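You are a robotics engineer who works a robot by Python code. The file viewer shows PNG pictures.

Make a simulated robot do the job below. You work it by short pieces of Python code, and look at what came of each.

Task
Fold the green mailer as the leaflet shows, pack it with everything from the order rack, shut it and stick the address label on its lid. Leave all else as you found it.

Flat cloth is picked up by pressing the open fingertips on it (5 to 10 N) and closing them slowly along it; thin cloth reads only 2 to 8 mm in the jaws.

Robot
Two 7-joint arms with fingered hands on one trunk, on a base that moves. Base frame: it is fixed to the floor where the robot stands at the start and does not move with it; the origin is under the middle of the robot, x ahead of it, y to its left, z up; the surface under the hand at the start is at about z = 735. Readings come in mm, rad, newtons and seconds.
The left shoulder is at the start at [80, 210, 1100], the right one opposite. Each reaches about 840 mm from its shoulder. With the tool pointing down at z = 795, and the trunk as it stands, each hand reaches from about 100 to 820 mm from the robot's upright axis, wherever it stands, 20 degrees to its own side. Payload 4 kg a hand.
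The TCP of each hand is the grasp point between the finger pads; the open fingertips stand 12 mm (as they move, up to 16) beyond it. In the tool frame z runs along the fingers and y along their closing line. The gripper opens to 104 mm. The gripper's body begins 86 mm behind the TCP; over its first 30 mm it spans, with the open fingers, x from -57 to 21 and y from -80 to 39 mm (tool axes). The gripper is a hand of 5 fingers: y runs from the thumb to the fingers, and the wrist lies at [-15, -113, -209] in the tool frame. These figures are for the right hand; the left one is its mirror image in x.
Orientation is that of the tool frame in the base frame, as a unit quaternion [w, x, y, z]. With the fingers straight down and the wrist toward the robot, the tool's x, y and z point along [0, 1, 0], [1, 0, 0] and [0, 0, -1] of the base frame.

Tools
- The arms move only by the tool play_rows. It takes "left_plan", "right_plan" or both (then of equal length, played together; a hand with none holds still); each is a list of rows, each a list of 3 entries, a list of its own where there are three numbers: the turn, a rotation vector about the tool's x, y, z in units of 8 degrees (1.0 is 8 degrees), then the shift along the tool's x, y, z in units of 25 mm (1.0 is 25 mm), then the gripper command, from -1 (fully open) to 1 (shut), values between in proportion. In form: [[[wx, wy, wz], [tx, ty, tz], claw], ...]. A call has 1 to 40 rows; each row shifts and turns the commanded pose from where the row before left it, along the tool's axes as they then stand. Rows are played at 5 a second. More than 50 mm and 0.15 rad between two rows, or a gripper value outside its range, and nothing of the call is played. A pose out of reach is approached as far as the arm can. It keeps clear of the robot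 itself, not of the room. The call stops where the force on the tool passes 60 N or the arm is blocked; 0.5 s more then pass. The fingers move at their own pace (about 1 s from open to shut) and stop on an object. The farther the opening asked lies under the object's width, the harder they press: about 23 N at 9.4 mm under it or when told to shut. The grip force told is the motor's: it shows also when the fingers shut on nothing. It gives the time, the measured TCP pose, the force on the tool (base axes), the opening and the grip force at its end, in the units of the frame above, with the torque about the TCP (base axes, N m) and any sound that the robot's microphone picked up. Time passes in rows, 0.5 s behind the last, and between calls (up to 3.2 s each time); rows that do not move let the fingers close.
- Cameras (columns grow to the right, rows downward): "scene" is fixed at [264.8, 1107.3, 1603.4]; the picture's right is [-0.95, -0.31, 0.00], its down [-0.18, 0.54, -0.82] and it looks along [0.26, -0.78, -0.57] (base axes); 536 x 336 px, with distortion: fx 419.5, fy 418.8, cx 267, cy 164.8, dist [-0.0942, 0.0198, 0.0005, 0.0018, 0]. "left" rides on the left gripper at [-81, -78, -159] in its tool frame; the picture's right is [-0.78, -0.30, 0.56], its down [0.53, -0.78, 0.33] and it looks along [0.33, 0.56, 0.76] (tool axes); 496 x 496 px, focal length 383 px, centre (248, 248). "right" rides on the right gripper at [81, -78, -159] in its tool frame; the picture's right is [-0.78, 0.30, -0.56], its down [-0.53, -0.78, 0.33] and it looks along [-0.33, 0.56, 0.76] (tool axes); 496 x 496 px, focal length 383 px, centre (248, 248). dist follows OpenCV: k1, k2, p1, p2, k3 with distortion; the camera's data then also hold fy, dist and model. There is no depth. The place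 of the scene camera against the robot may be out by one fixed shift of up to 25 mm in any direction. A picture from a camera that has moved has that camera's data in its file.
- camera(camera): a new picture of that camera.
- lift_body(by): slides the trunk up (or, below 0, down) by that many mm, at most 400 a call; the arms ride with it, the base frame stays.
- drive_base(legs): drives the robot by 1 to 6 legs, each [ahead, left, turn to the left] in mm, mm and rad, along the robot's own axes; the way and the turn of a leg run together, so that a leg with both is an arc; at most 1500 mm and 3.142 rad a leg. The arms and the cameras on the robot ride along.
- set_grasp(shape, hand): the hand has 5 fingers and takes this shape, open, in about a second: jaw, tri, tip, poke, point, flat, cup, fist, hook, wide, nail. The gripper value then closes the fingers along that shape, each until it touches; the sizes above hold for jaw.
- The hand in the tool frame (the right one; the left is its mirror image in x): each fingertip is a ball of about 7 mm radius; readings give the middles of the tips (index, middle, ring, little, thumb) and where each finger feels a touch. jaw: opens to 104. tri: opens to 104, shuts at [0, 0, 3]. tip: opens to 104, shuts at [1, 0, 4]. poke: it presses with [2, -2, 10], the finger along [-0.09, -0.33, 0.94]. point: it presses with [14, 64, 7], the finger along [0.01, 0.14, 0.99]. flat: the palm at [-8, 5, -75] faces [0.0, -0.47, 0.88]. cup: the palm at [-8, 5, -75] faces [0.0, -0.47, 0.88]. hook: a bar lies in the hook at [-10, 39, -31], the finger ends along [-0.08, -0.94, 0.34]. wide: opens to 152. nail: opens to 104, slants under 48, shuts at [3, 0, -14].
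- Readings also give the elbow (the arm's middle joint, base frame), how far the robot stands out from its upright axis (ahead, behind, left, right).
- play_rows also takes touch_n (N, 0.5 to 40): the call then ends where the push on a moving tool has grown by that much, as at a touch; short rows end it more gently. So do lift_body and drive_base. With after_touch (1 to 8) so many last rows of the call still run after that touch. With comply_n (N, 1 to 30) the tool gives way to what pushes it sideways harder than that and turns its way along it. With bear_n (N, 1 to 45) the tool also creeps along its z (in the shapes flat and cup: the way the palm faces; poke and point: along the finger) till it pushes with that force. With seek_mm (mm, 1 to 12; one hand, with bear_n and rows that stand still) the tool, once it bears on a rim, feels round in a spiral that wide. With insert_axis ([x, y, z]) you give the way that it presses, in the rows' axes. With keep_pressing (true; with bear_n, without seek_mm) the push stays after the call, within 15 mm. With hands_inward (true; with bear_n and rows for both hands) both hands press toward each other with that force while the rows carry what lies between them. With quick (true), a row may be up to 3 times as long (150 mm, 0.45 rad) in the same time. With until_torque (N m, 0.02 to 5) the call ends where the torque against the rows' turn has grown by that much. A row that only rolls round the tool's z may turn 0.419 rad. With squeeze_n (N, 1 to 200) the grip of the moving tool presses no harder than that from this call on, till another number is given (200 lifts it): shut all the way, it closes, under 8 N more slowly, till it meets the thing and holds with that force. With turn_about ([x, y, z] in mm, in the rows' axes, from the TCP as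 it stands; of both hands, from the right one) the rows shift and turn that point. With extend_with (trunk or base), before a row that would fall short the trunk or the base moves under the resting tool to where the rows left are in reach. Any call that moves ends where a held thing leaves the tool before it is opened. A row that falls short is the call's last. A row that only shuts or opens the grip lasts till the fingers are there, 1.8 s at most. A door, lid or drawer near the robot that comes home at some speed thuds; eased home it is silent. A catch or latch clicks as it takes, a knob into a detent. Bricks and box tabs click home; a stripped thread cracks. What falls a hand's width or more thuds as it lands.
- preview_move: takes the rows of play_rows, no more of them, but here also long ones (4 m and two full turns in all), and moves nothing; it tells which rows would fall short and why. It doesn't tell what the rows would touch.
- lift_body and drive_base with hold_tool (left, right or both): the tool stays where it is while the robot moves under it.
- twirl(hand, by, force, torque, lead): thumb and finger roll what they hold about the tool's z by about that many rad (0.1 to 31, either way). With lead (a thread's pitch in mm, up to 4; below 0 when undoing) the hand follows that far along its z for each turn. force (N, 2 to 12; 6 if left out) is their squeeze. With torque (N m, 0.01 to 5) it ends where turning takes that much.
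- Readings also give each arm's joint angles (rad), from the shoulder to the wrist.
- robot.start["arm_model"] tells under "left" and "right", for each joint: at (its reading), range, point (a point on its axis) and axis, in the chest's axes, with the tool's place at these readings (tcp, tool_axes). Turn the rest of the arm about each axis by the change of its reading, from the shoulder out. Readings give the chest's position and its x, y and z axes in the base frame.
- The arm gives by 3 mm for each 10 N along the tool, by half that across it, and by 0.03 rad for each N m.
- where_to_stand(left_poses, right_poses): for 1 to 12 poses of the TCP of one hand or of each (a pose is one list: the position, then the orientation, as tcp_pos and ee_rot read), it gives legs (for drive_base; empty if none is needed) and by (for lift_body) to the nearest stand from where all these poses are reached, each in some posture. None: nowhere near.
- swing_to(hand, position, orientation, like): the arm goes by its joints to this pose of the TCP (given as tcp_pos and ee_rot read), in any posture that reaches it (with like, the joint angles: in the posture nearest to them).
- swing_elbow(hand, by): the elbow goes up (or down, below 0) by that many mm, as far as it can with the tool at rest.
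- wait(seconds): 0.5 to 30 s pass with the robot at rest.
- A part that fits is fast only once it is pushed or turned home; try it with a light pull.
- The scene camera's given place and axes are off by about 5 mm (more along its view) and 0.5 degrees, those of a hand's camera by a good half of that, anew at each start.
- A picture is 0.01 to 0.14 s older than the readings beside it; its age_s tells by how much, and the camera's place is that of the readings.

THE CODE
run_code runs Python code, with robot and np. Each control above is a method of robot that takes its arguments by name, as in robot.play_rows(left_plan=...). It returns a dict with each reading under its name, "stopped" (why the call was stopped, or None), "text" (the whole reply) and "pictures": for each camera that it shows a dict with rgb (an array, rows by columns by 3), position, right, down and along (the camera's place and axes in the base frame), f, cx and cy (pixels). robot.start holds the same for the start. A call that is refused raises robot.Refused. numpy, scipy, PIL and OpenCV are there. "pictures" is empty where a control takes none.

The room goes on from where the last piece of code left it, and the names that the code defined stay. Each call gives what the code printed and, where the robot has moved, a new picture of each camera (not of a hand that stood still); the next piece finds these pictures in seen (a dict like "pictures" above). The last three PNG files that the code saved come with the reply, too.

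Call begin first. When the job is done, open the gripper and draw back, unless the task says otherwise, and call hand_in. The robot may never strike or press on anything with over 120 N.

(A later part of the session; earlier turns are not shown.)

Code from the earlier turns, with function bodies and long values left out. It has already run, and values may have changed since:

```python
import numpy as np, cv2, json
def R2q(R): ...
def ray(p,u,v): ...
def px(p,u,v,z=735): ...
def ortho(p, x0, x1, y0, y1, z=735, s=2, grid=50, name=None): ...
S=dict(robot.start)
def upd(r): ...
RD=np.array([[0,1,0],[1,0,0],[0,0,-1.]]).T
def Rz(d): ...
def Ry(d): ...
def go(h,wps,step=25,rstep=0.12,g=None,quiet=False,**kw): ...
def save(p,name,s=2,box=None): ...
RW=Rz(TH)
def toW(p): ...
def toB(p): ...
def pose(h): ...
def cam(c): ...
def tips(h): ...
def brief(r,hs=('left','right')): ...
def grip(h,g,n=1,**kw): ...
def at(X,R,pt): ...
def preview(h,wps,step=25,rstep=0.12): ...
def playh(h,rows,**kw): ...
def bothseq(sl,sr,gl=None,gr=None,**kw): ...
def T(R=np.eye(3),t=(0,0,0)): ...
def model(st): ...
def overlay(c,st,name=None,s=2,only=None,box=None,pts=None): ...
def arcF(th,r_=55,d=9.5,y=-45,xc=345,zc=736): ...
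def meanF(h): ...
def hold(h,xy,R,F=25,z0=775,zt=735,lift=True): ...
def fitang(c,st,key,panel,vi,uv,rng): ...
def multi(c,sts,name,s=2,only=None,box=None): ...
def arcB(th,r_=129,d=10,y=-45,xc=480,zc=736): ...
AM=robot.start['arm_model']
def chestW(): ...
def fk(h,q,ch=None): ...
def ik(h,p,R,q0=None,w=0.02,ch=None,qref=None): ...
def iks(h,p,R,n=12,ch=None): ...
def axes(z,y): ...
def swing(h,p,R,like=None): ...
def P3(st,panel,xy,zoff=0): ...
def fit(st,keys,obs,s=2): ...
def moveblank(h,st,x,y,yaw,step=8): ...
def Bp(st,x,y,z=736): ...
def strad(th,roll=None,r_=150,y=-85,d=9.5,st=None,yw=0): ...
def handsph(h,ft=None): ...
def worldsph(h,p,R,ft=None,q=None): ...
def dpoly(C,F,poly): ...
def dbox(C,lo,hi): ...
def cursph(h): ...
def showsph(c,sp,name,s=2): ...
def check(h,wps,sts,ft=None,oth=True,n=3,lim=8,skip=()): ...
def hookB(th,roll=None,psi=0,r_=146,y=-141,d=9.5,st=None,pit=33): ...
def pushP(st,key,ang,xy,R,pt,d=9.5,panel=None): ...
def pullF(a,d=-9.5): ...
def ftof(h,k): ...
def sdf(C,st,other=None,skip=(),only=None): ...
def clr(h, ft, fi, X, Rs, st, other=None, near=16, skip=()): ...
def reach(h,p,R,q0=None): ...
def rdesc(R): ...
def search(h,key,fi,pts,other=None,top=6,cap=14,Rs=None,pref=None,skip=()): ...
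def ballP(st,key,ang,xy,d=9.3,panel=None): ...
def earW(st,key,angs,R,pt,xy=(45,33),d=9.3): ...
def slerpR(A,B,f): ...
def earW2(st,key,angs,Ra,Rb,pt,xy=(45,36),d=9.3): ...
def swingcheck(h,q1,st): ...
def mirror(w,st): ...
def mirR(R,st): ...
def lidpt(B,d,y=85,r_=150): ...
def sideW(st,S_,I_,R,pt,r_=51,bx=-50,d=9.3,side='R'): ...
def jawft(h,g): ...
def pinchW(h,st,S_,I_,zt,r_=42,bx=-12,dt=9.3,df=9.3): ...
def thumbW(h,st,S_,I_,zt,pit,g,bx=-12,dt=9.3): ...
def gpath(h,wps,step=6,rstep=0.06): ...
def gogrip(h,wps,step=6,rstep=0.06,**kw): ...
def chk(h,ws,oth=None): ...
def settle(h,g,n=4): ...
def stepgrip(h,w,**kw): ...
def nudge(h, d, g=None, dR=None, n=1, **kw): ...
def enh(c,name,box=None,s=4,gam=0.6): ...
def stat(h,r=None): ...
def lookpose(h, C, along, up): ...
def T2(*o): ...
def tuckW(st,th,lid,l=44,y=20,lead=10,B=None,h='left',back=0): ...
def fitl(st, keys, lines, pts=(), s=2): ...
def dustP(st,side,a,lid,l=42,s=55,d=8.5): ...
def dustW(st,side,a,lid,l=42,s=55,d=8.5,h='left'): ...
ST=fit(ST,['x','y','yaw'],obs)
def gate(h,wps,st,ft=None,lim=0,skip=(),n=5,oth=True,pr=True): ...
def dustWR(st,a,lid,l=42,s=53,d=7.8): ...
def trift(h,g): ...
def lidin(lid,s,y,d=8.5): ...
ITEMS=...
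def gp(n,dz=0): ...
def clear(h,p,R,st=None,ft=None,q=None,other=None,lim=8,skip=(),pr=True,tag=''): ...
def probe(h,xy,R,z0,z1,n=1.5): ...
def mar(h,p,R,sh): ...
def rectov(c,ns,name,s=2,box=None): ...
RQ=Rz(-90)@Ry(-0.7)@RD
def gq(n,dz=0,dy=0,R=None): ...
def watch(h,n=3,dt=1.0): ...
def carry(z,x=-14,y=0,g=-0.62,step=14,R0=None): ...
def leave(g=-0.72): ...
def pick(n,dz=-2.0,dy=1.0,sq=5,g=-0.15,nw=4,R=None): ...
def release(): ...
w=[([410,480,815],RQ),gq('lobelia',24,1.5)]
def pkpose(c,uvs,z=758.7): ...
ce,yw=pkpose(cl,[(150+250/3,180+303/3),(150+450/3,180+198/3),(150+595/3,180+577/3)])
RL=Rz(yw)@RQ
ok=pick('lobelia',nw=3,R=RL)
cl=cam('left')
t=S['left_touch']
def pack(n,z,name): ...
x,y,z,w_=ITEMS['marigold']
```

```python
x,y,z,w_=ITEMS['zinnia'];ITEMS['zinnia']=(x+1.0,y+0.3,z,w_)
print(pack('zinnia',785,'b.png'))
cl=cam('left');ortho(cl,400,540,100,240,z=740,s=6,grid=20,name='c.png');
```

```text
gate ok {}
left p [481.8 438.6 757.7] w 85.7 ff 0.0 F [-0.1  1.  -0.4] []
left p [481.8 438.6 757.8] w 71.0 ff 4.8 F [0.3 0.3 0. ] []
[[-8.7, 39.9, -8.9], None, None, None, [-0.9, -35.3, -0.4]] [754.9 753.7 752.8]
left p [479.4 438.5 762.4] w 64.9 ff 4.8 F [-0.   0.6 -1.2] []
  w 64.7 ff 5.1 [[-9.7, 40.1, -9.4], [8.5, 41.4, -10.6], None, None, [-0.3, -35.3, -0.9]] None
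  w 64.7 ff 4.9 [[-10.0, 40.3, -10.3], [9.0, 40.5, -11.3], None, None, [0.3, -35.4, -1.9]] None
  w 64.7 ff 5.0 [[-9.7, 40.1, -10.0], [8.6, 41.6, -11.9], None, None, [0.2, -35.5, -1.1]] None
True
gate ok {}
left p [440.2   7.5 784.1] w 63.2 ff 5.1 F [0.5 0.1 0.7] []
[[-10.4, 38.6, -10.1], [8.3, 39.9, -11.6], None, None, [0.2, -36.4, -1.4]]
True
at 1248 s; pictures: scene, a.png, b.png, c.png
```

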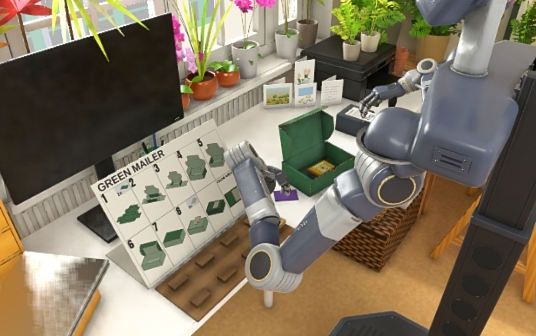

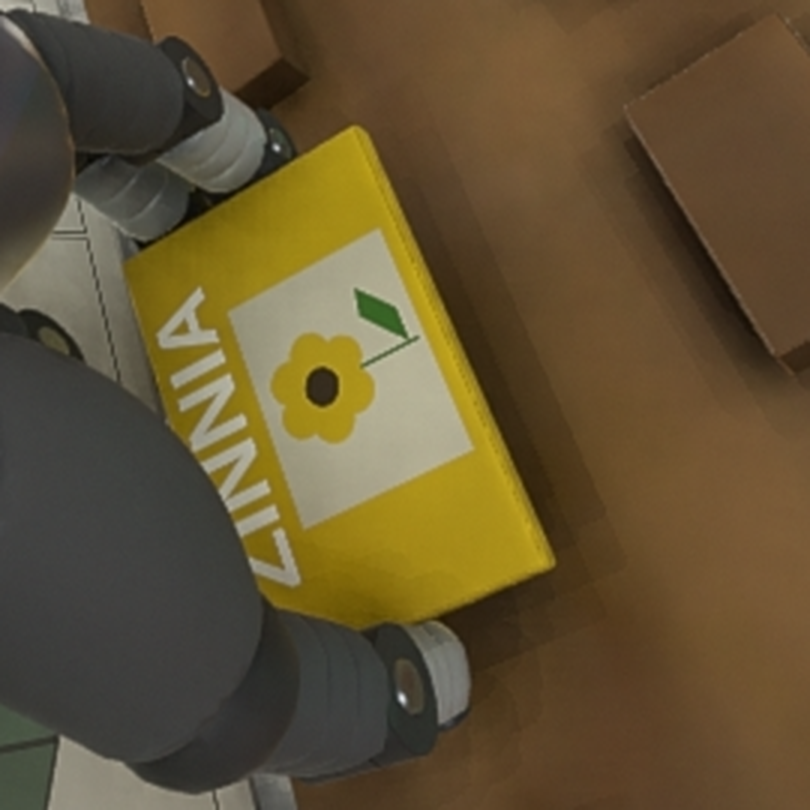

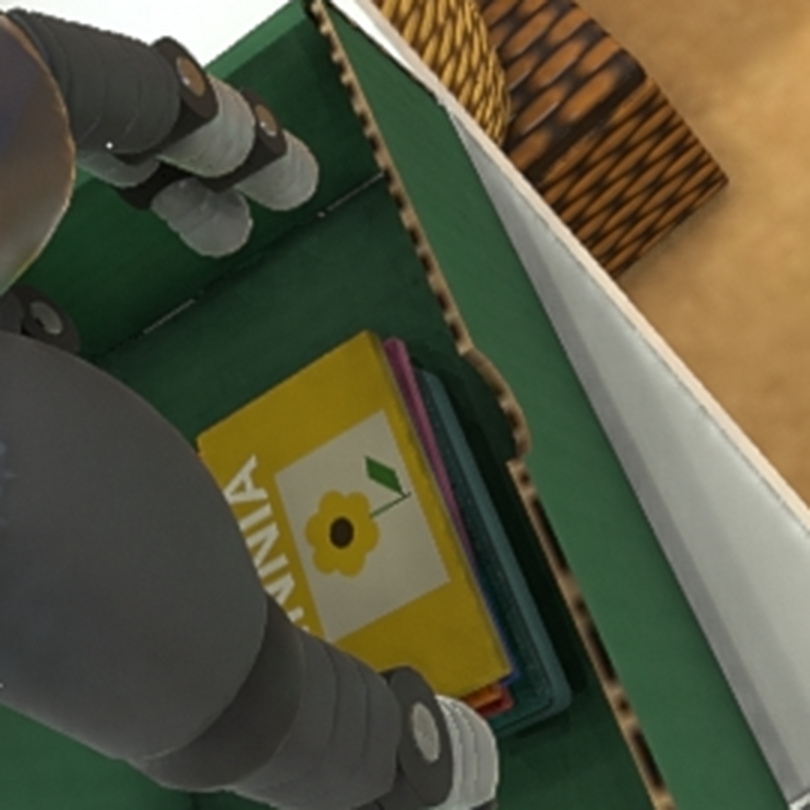

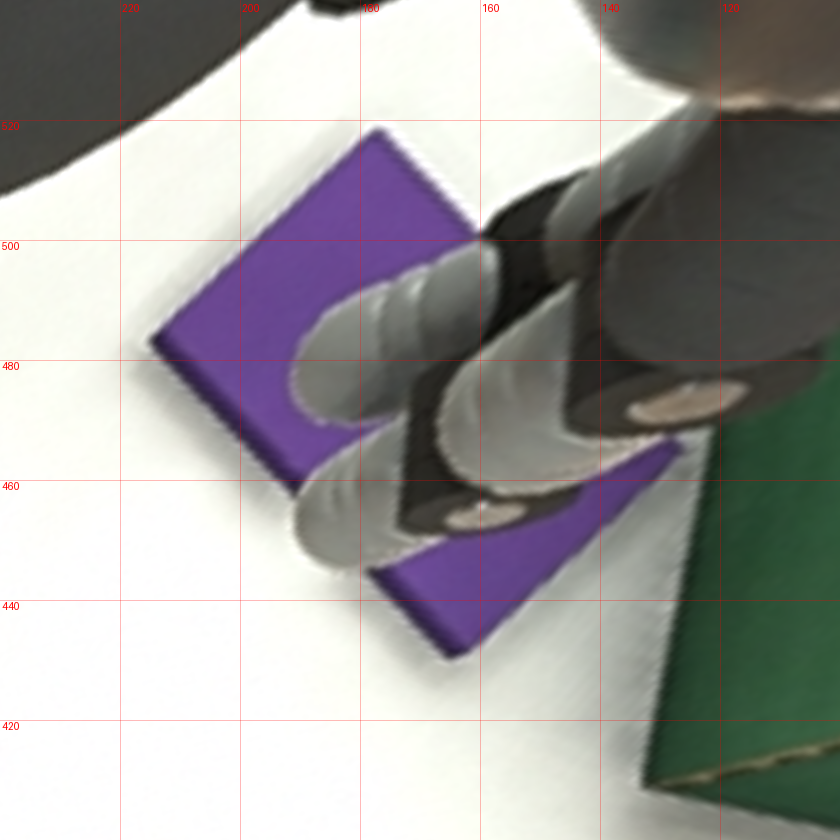

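```python
AC=np.array([476,166.8]);AY=-46.
RA_=Rz(AY)@Ry(-0.7)@RD
grip('left',-0.22,2,squeeze_n=200)
w=[([462,185,800],RA_),([AC[0],AC[1],765],RA_),([AC[0],AC[1],749],RA_)]
ok=gate('left',w,ST,lim=2,skip=('table',));preview('left',w)
if ok:
    r=go('left',w[:2],step=15,quiet=True);cl=cam('left');overlay(cl,None,'a.png',s=3,box=(150,180,420,450),pts=np.array([np.r_[AC+Rz(AY)[:2,:2]@[a*24.7,b*37.2],740] for a in(-1,1) for b in(-1,1)]))
    r=go('left',[([AC[0],AC[1],743],RA_)],step=2,touch_n=1.5,quiet=True);stat('left',r);print(S['left_touch'])
    cl=cam('left');save(cl,'b.png',3,box=(150,180,420,450))
```

```text
gate ok {}
every row is in reach
left p [477.2 168.2 746.8] w 63.0 ff 0.0 F [0.3 0.1 1.3] ["stopped in row 11 (left hand): the force on the tool changed by as much as was asked; the commanded pose now lies on the row's line, as far along as the tool got"]
[None, None, None, None, [-3.6, -44.6, 11.0]]
at 1254 s; pictures: scene, left, a.png, b.png
```

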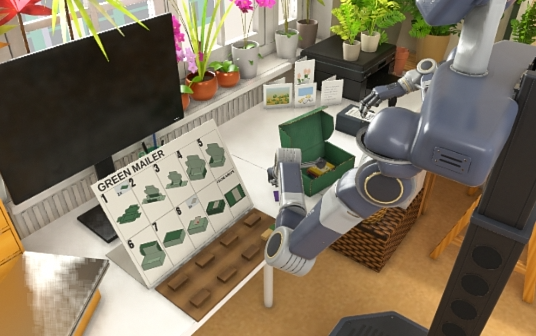

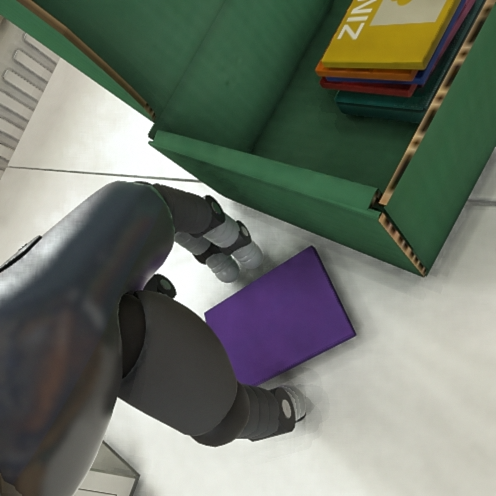

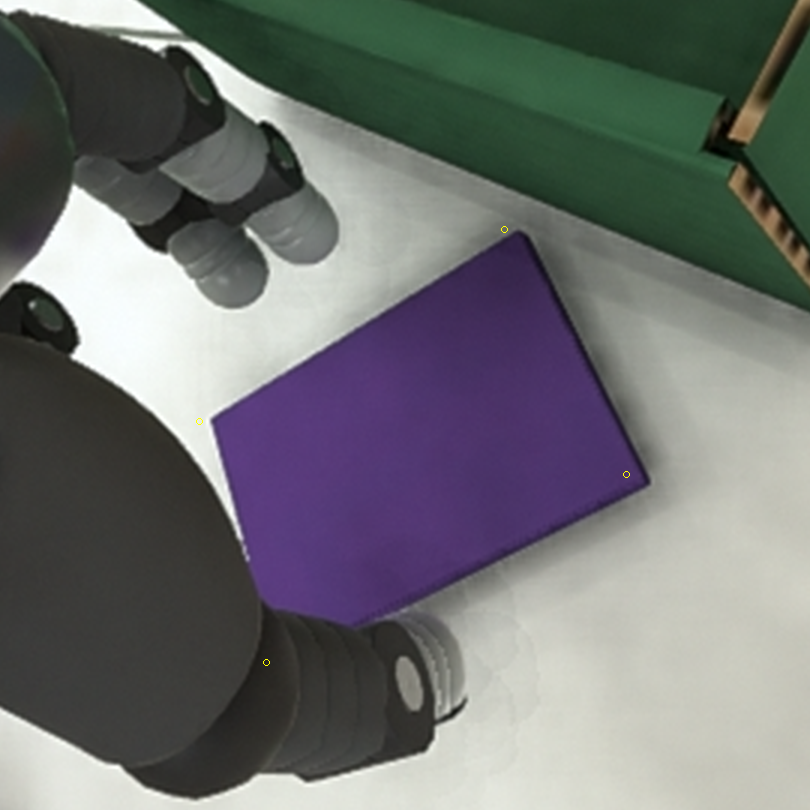

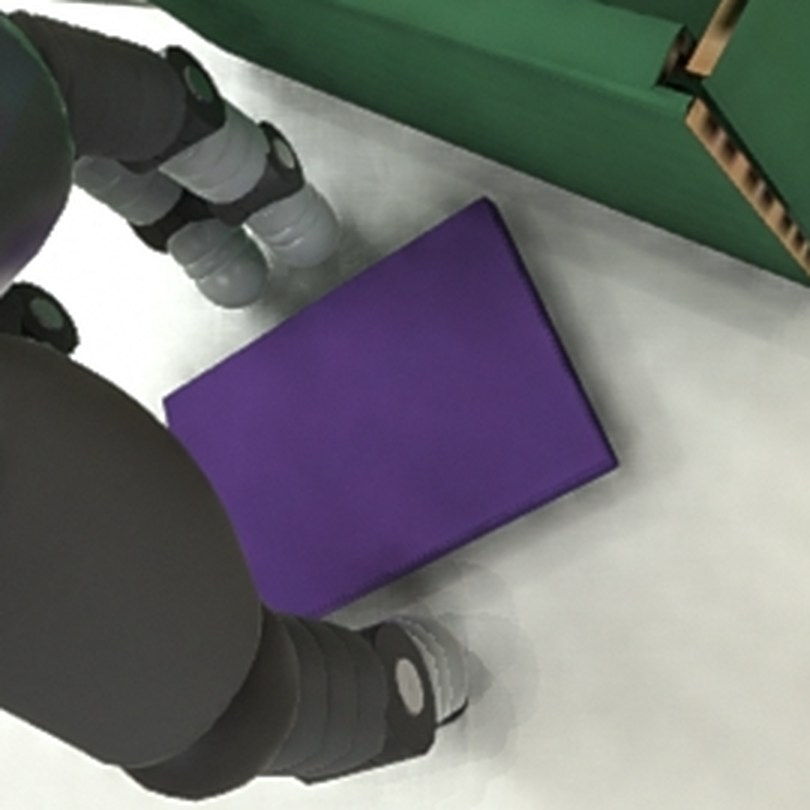

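```python
r=grip('left',0.17,3,squeeze_n=2.5);r=grip('left',0.17,2);stat('left',r);print(S['left_touch'])
p,R=pose('left');z=p[2]+0.3
w=[([466,190,z],Rz(-52)@Ry(-0.7)@RD),([435,205,z],Rz(-85)@Ry(-0.7)@RD),([405,205,z],Rz(-97)@Ry(-0.7)@RD)]
if gate('left',w,ST,lim=2,skip=('table',)):
    for w_ in w:r=go('left',[w_],step=5,rstep=0.06,quiet=True,bear_n=1.5);stat('left',r);print(S['left_touch'])
cl=cam('left');save(cl,'b.png',3,box=(150,180,420,450));ortho(cl,330,470,140,280,z=737.5,s=6,grid=10,name='c.png');
```

```text
left p [477.2 168.2 747.2] w 44.6 ff 1.7 F [ 0.5 -0.   2.4] []
[[-8.3, 23.1, 8.7], [8.0, 23.8, 7.8], None, None, [0.1, -28.2, 7.0]]
gate ok {}
left p [465.8 188.7 747.1] w 44.5 ff 2.7 F [-0.2 -0.4  2.9] []
[[-9.5, 22.7, 7.8], [8.1, 24.2, 7.9], None, None, [-0.4, -27.5, 7.9]]
left p [435.3 207.6 748.8] w 42.6 ff 0.5 F [-0.1 -1.3  2. ] []
[[-8.5, 23.3, 9.0], [7.3, 23.6, 8.8], None, None, [-0.4, -28.7, 9.4]]
left p [404.1 203.9 749.3] w 42.5 ff 0.2 F [ 0.1 -0.3  1.7] []
[[-8.0, 23.3, 8.1], [7.8, 23.5, 8.8], None, None, [-0.1, -28.1, 9.1]]
at 1262 s; pictures: scene, left, b.png, c.png
```

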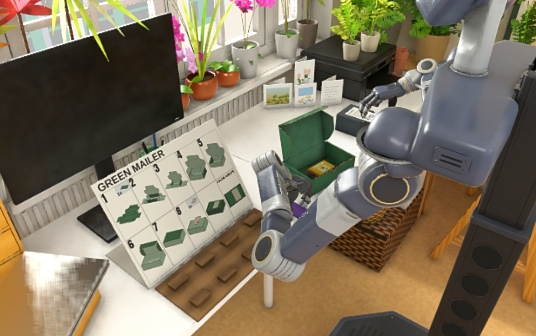

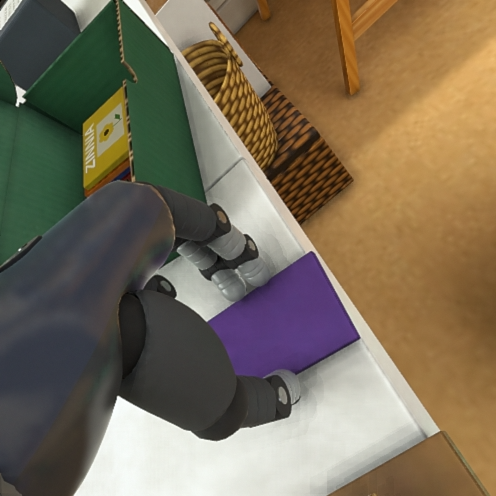

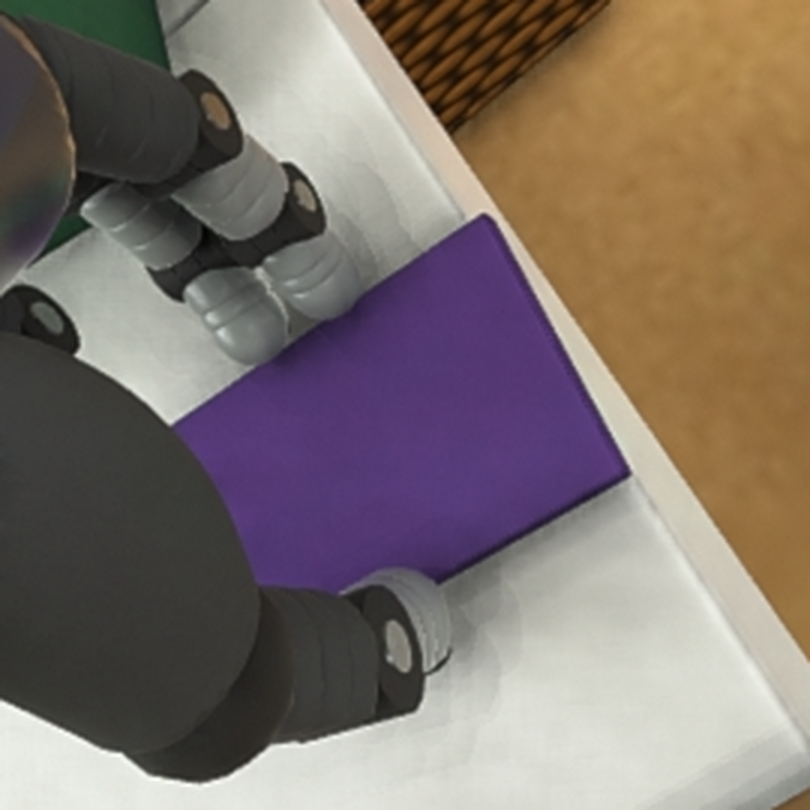

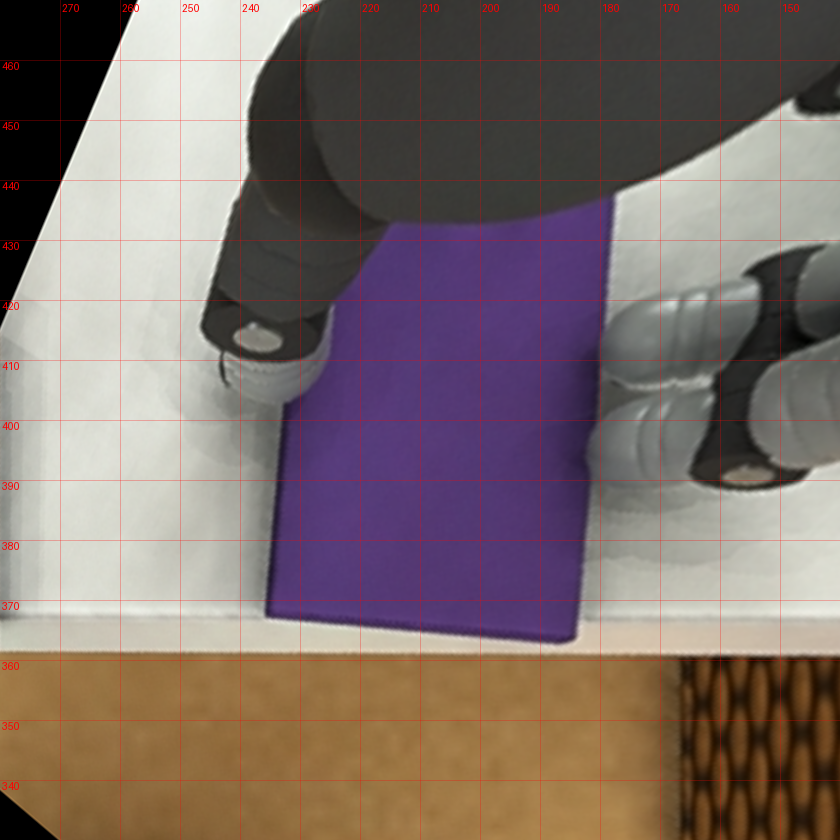

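```python
r=grip('left',-0.1,2);p,R=pose('left');R=Rz(-95)@Ry(-0.7)@RD
r=go('left',[([p[0]+11,p[1]-1,748.2],R)],step=4,quiet=True)
r=grip('left',0.15,3,squeeze_n=2.5);r=grip('left',0.15,1);stat('left',r);print(S['left_touch'])
p,_=pose('left');r=go('left',[([p[0]-26.5,p[1]+2,747.8],R)],step=2.5,quiet=True);stat('left',r)
r=grip('left',-0.25,2);r=nudge('left',[0,0,40],n=5)
cl=cam('left');ortho(cl,320,460,140,280,z=737.5,s=6,grid=10,name='c.png');
```

```text
left p [415.1 203.4 748.8] w 43.3 ff 0.2 F [-0.3  0.1  2.2] []
[[-9.2, 24.4, 8.7], [7.9, 24.7, 9.7], None, None, [-0.1, -27.1, 7.7]]
left p [389.  205.6 746.8] w 44.0 ff 0.3 F [2.2 0.5 3.7] []
left p [390.1 204.5 787.2] w 64.2 ff 0.0 F [-0.5  0.   0.3] []
at 1272 s; pictures: scene, left, c.png
```

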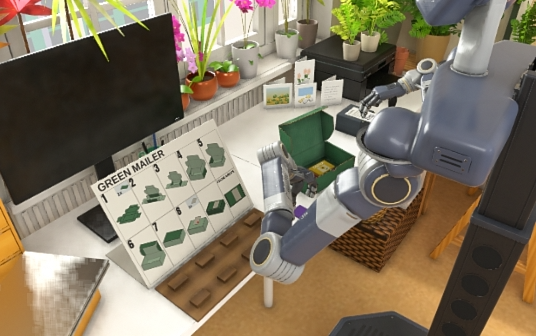

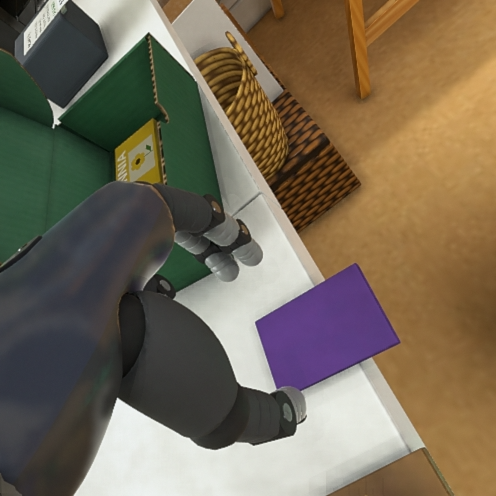

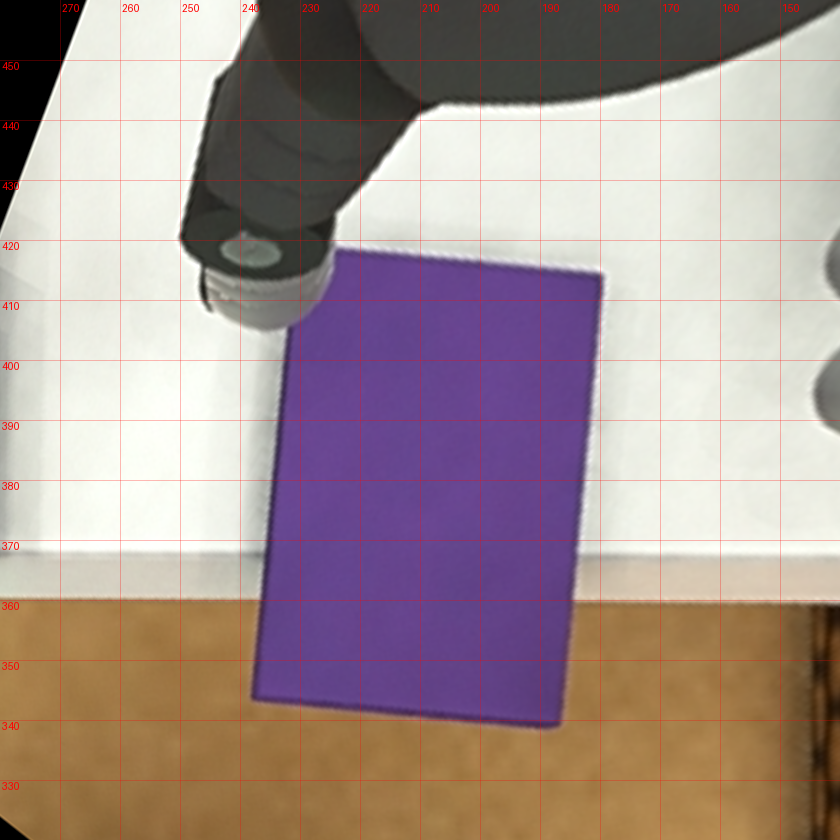

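```python
RF=Rz(-5)@Ry(-78)@RD;PF=np.array([357,210,749.5])
RPL=Rz(ST['yaw']-90)@Ry(-40)@RD;RPL2=Rz(ST['yaw']-90)@Ry(-20)@RD
def mar2(h,p,R,sh):
    best=None
    for q in([.3,.7,.3,1.5,.3,-1.3,-.6],[0,.6,.1,1.1,.6,-1.6,-1.5],[0,.2,.4,1.6,1.2,-1.,-1.],[0,.1,0,1.6,0,-.2,0]):
        k=ik(h,np.array(p,float)-sh,R,q)
        if k[1]<2 and k[2]<1.5 and(best is None or k[4]>best[4]):best=k
    return '%.2f'%best[4] if best else ' -- '
for dx in(-100,-150,-200):
  for dy in(-170,-120):
    for dz in(0,-80):
      sh=np.array([dx,dy,dz*1.]);print(dx,dy,dz,[mar2('left',p_,R_,sh) for p_,R_ in((PF-[45,0,0],RF),(PF,RF),(Bp(ST,-12,3,822),RPL),(Bp(ST,-12,-5,800),RPL2),([399,335,765],RD))])
L=[list(toB(p_))+R2q(RW@R_) for p_,R_ in((PF-[45,0,0],RF),(PF,RF),(Bp(ST,-12,3,822),RPL),(Bp(ST,-12,-5,800),RPL2))]
print(robot.where_to_stand(left_poses=[[float(a) for a in l] for l in L])['text'])
```

```text
-100 -170 0 ['0.79', '0.84', '0.25', '0.52', '0.77']
-100 -170 -80 ['0.70', '0.83', '0.47', '0.61', '0.62']
-100 -120 0 ['0.78', '0.83', '0.15', '0.41', '0.77']
-100 -120 -80 ['0.75', '0.87', '0.53', '0.64', '0.74']
-150 -170 0 ['0.84', '0.86', ' -- ', ' -- ', '0.84']
-150 -170 -80 ['0.85', '0.99', ' -- ', '0.21', '0.79']
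-150 -120 0 ['0.83', '0.83', ' -- ', ' -- ', '0.83']
-150 -120 -80 ['0.88', '1.02', ' -- ', '0.00', '0.78']
-200 -170 0 ['0.85', '0.70', ' -- ', ' -- ', '0.95']
-200 -170 -80 ['1.00', '1.14', ' -- ', ' -- ', '0.86']
-200 -120 0 ['0.82', '0.67', ' -- ', ' -- ', '0.93']
-200 -120 -80 ['1.03', '1.11', ' -- ', ' -- ', '0.84']
legs: [[75.0, 0.0, 0.0]]
by: -100.0
at 1272 s; pictures: scene
```

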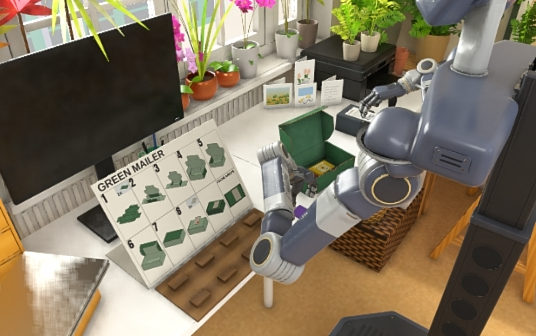

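```python
r=go('left',[([370,230,860],Rz(-70)@RD),([330,260,870],Rz(-30)@Ry(-20)@RD)],step=20,quiet=True)
r=upd(robot.drive_base(legs=[[-90,-170,0]],hold_tool='both'));r=upd(robot.lift_body(by=-50,hold_tool='both'));brief(r);print(toW(list(S['robot x, y, heading'][:2])+[0]))
grip('left',0.35,2,squeeze_n=200)
w=[([290,225,830],Rz(-12)@Ry(-50)@RD),([295,215,765],RF),(PF+[-42,3.5,0],RF)]
preview('left',w)
if gate('left',w,ST,lim=5):r=go('left',w,step=15)
cl=cam('left');AP=np.array([[339,184.5,740],[343.5,235,740],[418.5,228,740],[414.5,177.5,740.]])
overlay(cl,None,'a.png',pts=np.vstack([AP,[[367.7,y,735] for y in(100,140,180,240)]]))
```

```text
t=1280.9 stopped=None
 left: p=[328.1 260.6 870.3] z=[0.3, -0.17, -0.94] y=[0.82, -0.47, 0.34] F=[ 0.1 -0.1  0.3] w=64.2 ff=0.0 elbow=[ -34.1  566.7 1088.5] j=[1.55, 1.47, -1.92, 2.19, 0.9, -0.39, 0.45]
 right: p=[ 368.9 -207.1  901.2] z=[0.24, 0.24, -0.94] y=[0.67, 0.66, 0.34] F=[-0.1 -0.3  0.1] w=70.8 ff=0.0 elbow=[  60.  -257.4  844.3] j=[0.84, 0.52, -0.29, 1.82, 1.13, -1.74, -0.78]
[-104.9   53.8    0. ]
every row is in reach
gate ok {}
t=1288.8 stopped=None
 left: p=[315.  214.3 750.9] z=[0.97, -0.08, -0.21] y=[0.21, -0.02, 0.98] F=[ 0.8 -0.4 -0.4] w=35.5 ff=0.0 elbow=[-43.3  71.3 884. ] j=[1.49, -0.65, -0.41, 1.36, 1.93, -1.52, -2.52]
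at 1289 s; pictures: scene, left, a.png
```

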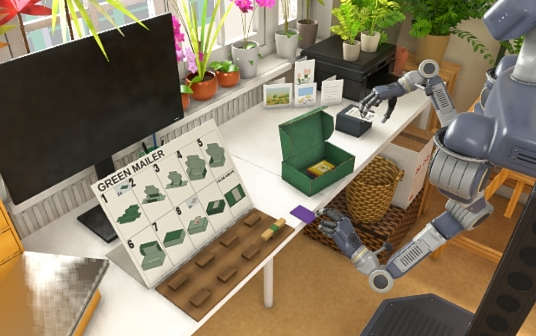

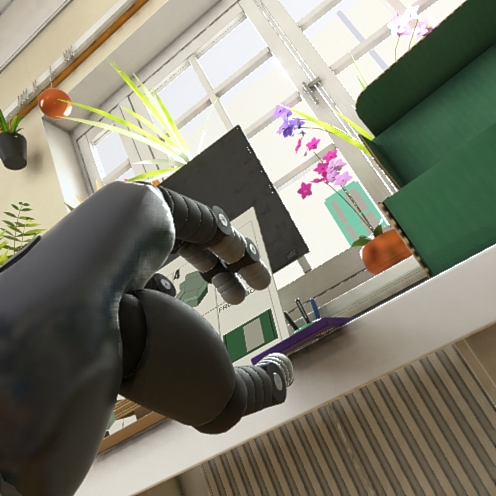

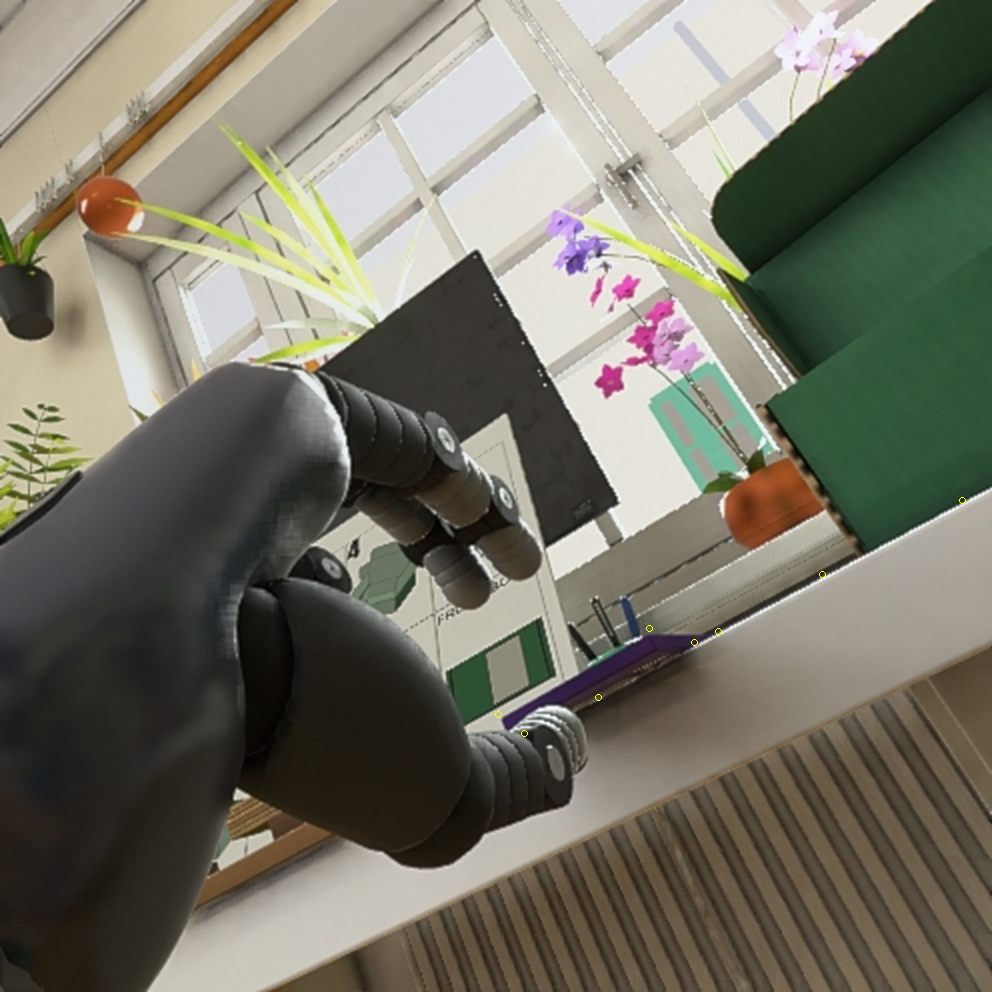

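```python
print(np.round(AM['left']['range'],2).tolist(),np.round(tips('left'),1))
wA=[(PF,RF),(PF+[0,0,70],RF),([390,200,850],Rz(-50)@Ry(-55)@RD),(Bp(ST,-40,60,865),RPL),(Bp(ST,-12,3,822),RPL),(Bp(ST,-12,-5,800),RPL2)]
preview('left',wA);check('left',wA,ST,n=4,lim=10)
iks('left',*pose('left'));
```

```text
[[-1.87, 1.87], [-1.15, 2.16], [-2.57, 2.57], [0.03, 2.57], [-2.86, 2.86], [-2.01, 2.01], [-3.0, 3.0]] [[323.1 206.3 773.2]
 [323.3 222.4 773.5]
 [262.2 244.4 755.7]
 [255.4 255.  756.3]
 [312.4 214.2 725.3]]
every row is in reach
0 [357.  210.  749.5] err 0 mar 0.36 table/thumb3:-1
1 [357.  210.  819.5] err 0 mar 0.50 table/thumb3:1
2 [390. 200. 850.] err 0 mar 0.73 clear
3 [424.9  72.8 865. ] err 0 mar 0.44 clear
4 [440.8  11.4 822. ] err 0 mar 0.49 DL/palm:-3
5 [439.2   3.5 800. ] err 0 mar 0.63 DL/palm:0 DL/wrist:6
  q [1.23, -0.59, -0.4, 1.36, 2.15, -1.37, -2.59] elbow [-89.9  97.2 872.5] wrist [ 88.7 248.6 683.7] margin 0.41
  q [-0.1, -0.43, -0.02, 1.36, 0.04, 1.07, -0.04] elbow [-162.2  281.5  846.1] wrist [ 88.7 248.5 683.7] margin 0.73
  q [-1.3, -0.54, 0.37, 1.36, -2.22, -1.33, 2.59] elbow [-72.3 428.5 862.9] wrist [ 88.8 248.5 683.7] margin 0.41
at 1289 s; pictures: scene
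```

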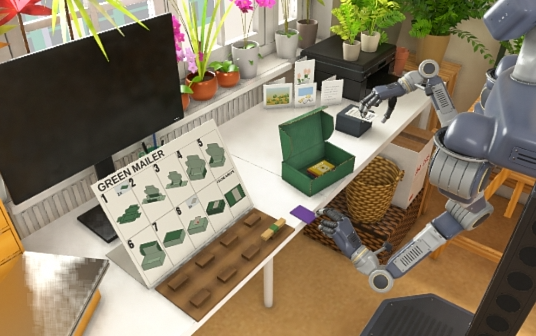

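```python
r=go('left',[(PF+[-25,2,-1.5],RF)],step=6,quiet=True);print(np.round(tips('left')[4],1))
r=go('left',[(PF+[-1.5,0,-1.5],RF)],step=3,touch_n=2,quiet=True);stat('left',r);print(np.round(tips('left')[[0,1,4]],1),S['left_touch'] if r.get('left_touch') else None)
cl=cam('left');save(cl,'a.png',4,box=(190,230,400,420))
```

```text
[328.6 210.8 721.9]
left p [356.  209.3 747.2] w 35.5 ff 0.0 F [-0.2 -0.2  0. ] []
[[364.  201.2 769.5]
 [364.3 217.3 769.9]
 [353.6 209.4 721.6]] None
at 1292 s; pictures: scene, left, a.png
```

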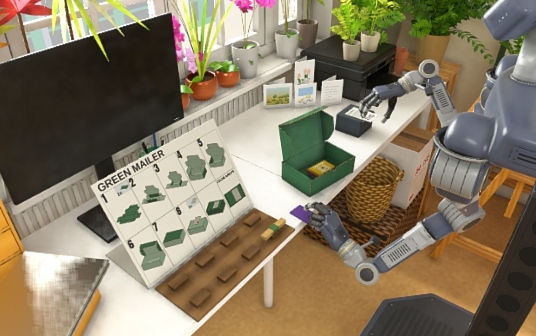

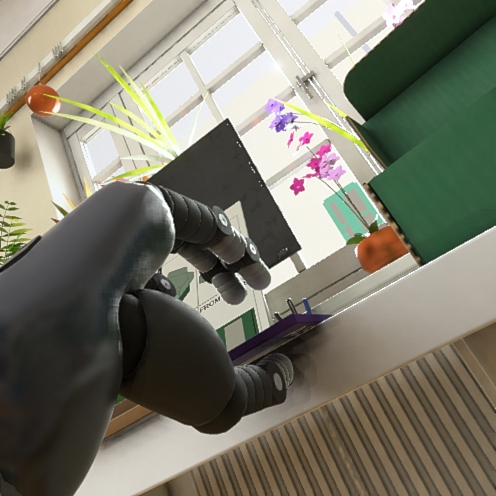

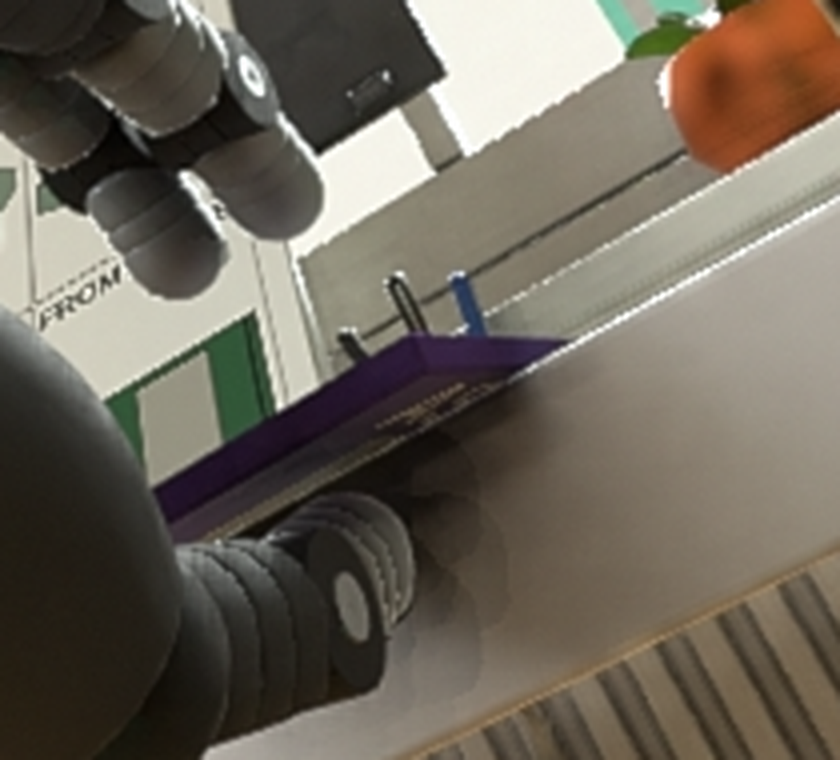

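```python
r=nudge('left',[0,0,0],g=0.55,squeeze_n=16);r=nudge('left',[0,0,1],g=0.72);r=nudge('left',[2,0,1],g=0.85);r=nudge('left',[0,0,0],g=1.0,n=3);print(S['left_touch'])
r=nudge('left',[0,0,10],n=3);r=watch('left',2)
cl=cam('left');save(cl,'a.png',4,box=(190,230,400,420))
```

```text
left p [356.  209.2 746.8] w 21.7 ff 0.1 F [ 0.1 -0.5 -1. ] []
left p [356.4 209.6 747.7] w 16.9 ff 0.0 F [-0.2 -0.3  0.5] []
left p [358. 209. 751.] w 12.0 ff 13.1 F [ 0.6  0.8 -0.1] []
left p [358.1 209.2 750.9] w 8.6 ff 16.0 F [-0.2 -0.5  1. ] []
[[-8.7, 3.4, 2.6], [8.9, 4.4, 2.8], None, None, [0.3, -0.5, 1.2]]
left p [357.7 209.5 759.5] w 8.5 ff 15.3 F [ 0.4  0.5 -0.5] []
  w 7.2 ff 15.6 [[-7.6, 4.3, 2.8], [9.6, 3.2, 2.1], None, None, [-0.6, -0.8, 2.1]] None
  w 7.2 ff 15.8 [[-7.4, 4.4, 3.5], [10.4, 2.9, 2.1], None, None, [0.0, -1.3, 2.0]] None
at 1300 s; pictures: scene, left, a.png
```

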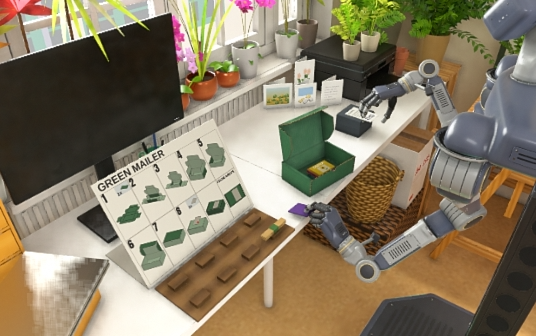

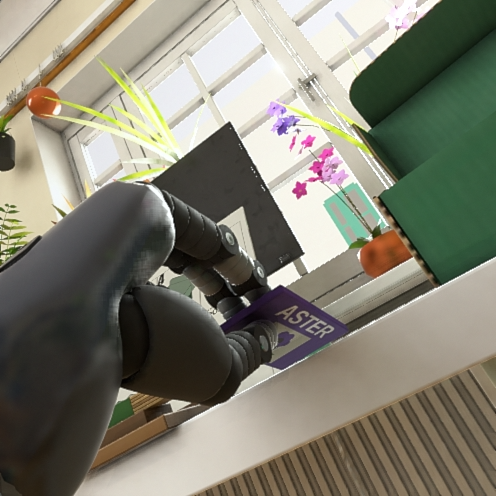

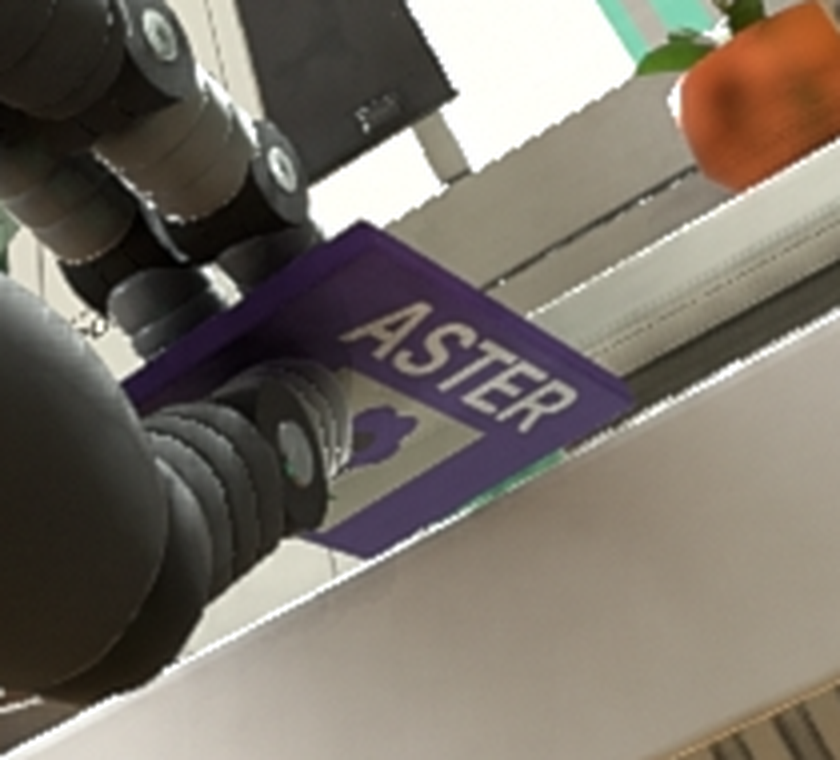

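```python
p,R=pose('left')
def ontool(c,u,v,p,R,yt):
    o,d=ray(c,u,v);o=R.T@(o-p);d=R.T@d;return o+d*(yt-o[1])/d[1]
for u,v in((378,240),(633,405),(365,557)):print(np.round(ontool(cl,190+u/4-.5,230+v/4-.5,p,R,-0.8),1))
def asterW(pit,yaw=-86,yfar=-38,x=-13,z=777.5,L=63):
    R_=Rz(ST['yaw']+yaw)@Ry(-pit)@RD;far=Bp(ST,x,0,z)+Rz(ST['yaw']+yaw)@np.array([-yfar,0,0]);return at(far,R_,[0,-0.8,L])
for pit in(40,45,50,55):
    w_=asterW(pit);k=reach('left',*w_);clear('left',*w_,ST,trift('left',0.9),k[0] if k else None,None,14,tag=f'{pit} {np.round(w_[0])} '+('mar %.2f'%k[4] if k else 'NO'))
```

```text
[-26.4  -0.8 -14.6]
[-20.8  -0.8  77.6]
[34.3 -0.8 81.8]
40 [440.  10. 826.] mar 0.56 DL/palm:5
45 [440.  15. 823.] mar 0.51 DL/palm:3
50 [441.  18. 819.] mar 0.45 DL/palm:-1
55 [441.  22. 814.] mar 0.38 DL/palm:-3
at 1300 s; pictures: none, as the robot has not moved
```

```python
def asterW(pit,yaw=-82,yfar=-37,x=-14,z=777.5):
    R_=Rz(ST['yaw']+yaw)@Ry(-pit)@RD;far=Bp(ST,x,0,z)+Rz(ST['yaw']+yaw)@np.array([-yfar,0,0]);return at(far,R_,[-0.7,-7,60])
wl_=asterW(48);p,R=pose('left')
w=[(p+[5,0,45],R),([385,200,860],Rz(-45)@Ry(-58)@RD),(wl_[0]+[-35,60,45],wl_[1]),(wl_[0]+[-8,8,25],wl_[1]),(wl_[0]+[0,0,5],wl_[1])]
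preview('left',w)
if gate('left',w,ST,ft=trift('left',.9),lim=2,skip=('table',)):
    r=go('left',w[:4],step=14,rstep=0.08,quiet=True);stat('left',r)
    r=go('left',w[4:],step=5,touch_n=2,quiet=True);stat('left',r);brief(r,('left',))
cl=cam('left');save(cl,'a.png',3,box=(150,180,450,480));cr=cam('right');save(cr,'b.png',4,box=(20,30,260,270))
```

```text
every row is in reach
gate ok {'4:DL/palm': 8}
left p [429.6  21.5 847.6] w 7.3 ff 15.6 F [ 0.2 -0.8 -0.3] []
left p [441.6   9.9 828.9] w 7.3 ff 15.8 F [-0.1 -0.1 -1.6] []
t=1307.4 stopped=None
 left: p=[441.6   9.9 828.9] z=[-0.05, -0.74, -0.67] y=[-0.05, -0.67, 0.75] F=[-0.1 -0.1 -1.6] w=7.3 ff=15.8 elbow=[186.7 347.3 910.9] j=[0.29, 0.87, -0.92, 0.78, 2.19, -1.32, -1.69]
  >> left_touch: [[-7.4, 2.8, 2.0], [10.6, 3.4, 2.0], -, -, [1.0, -1.9, 2.0]]
at 1307 s; pictures: scene, left, a.png, b.png
```

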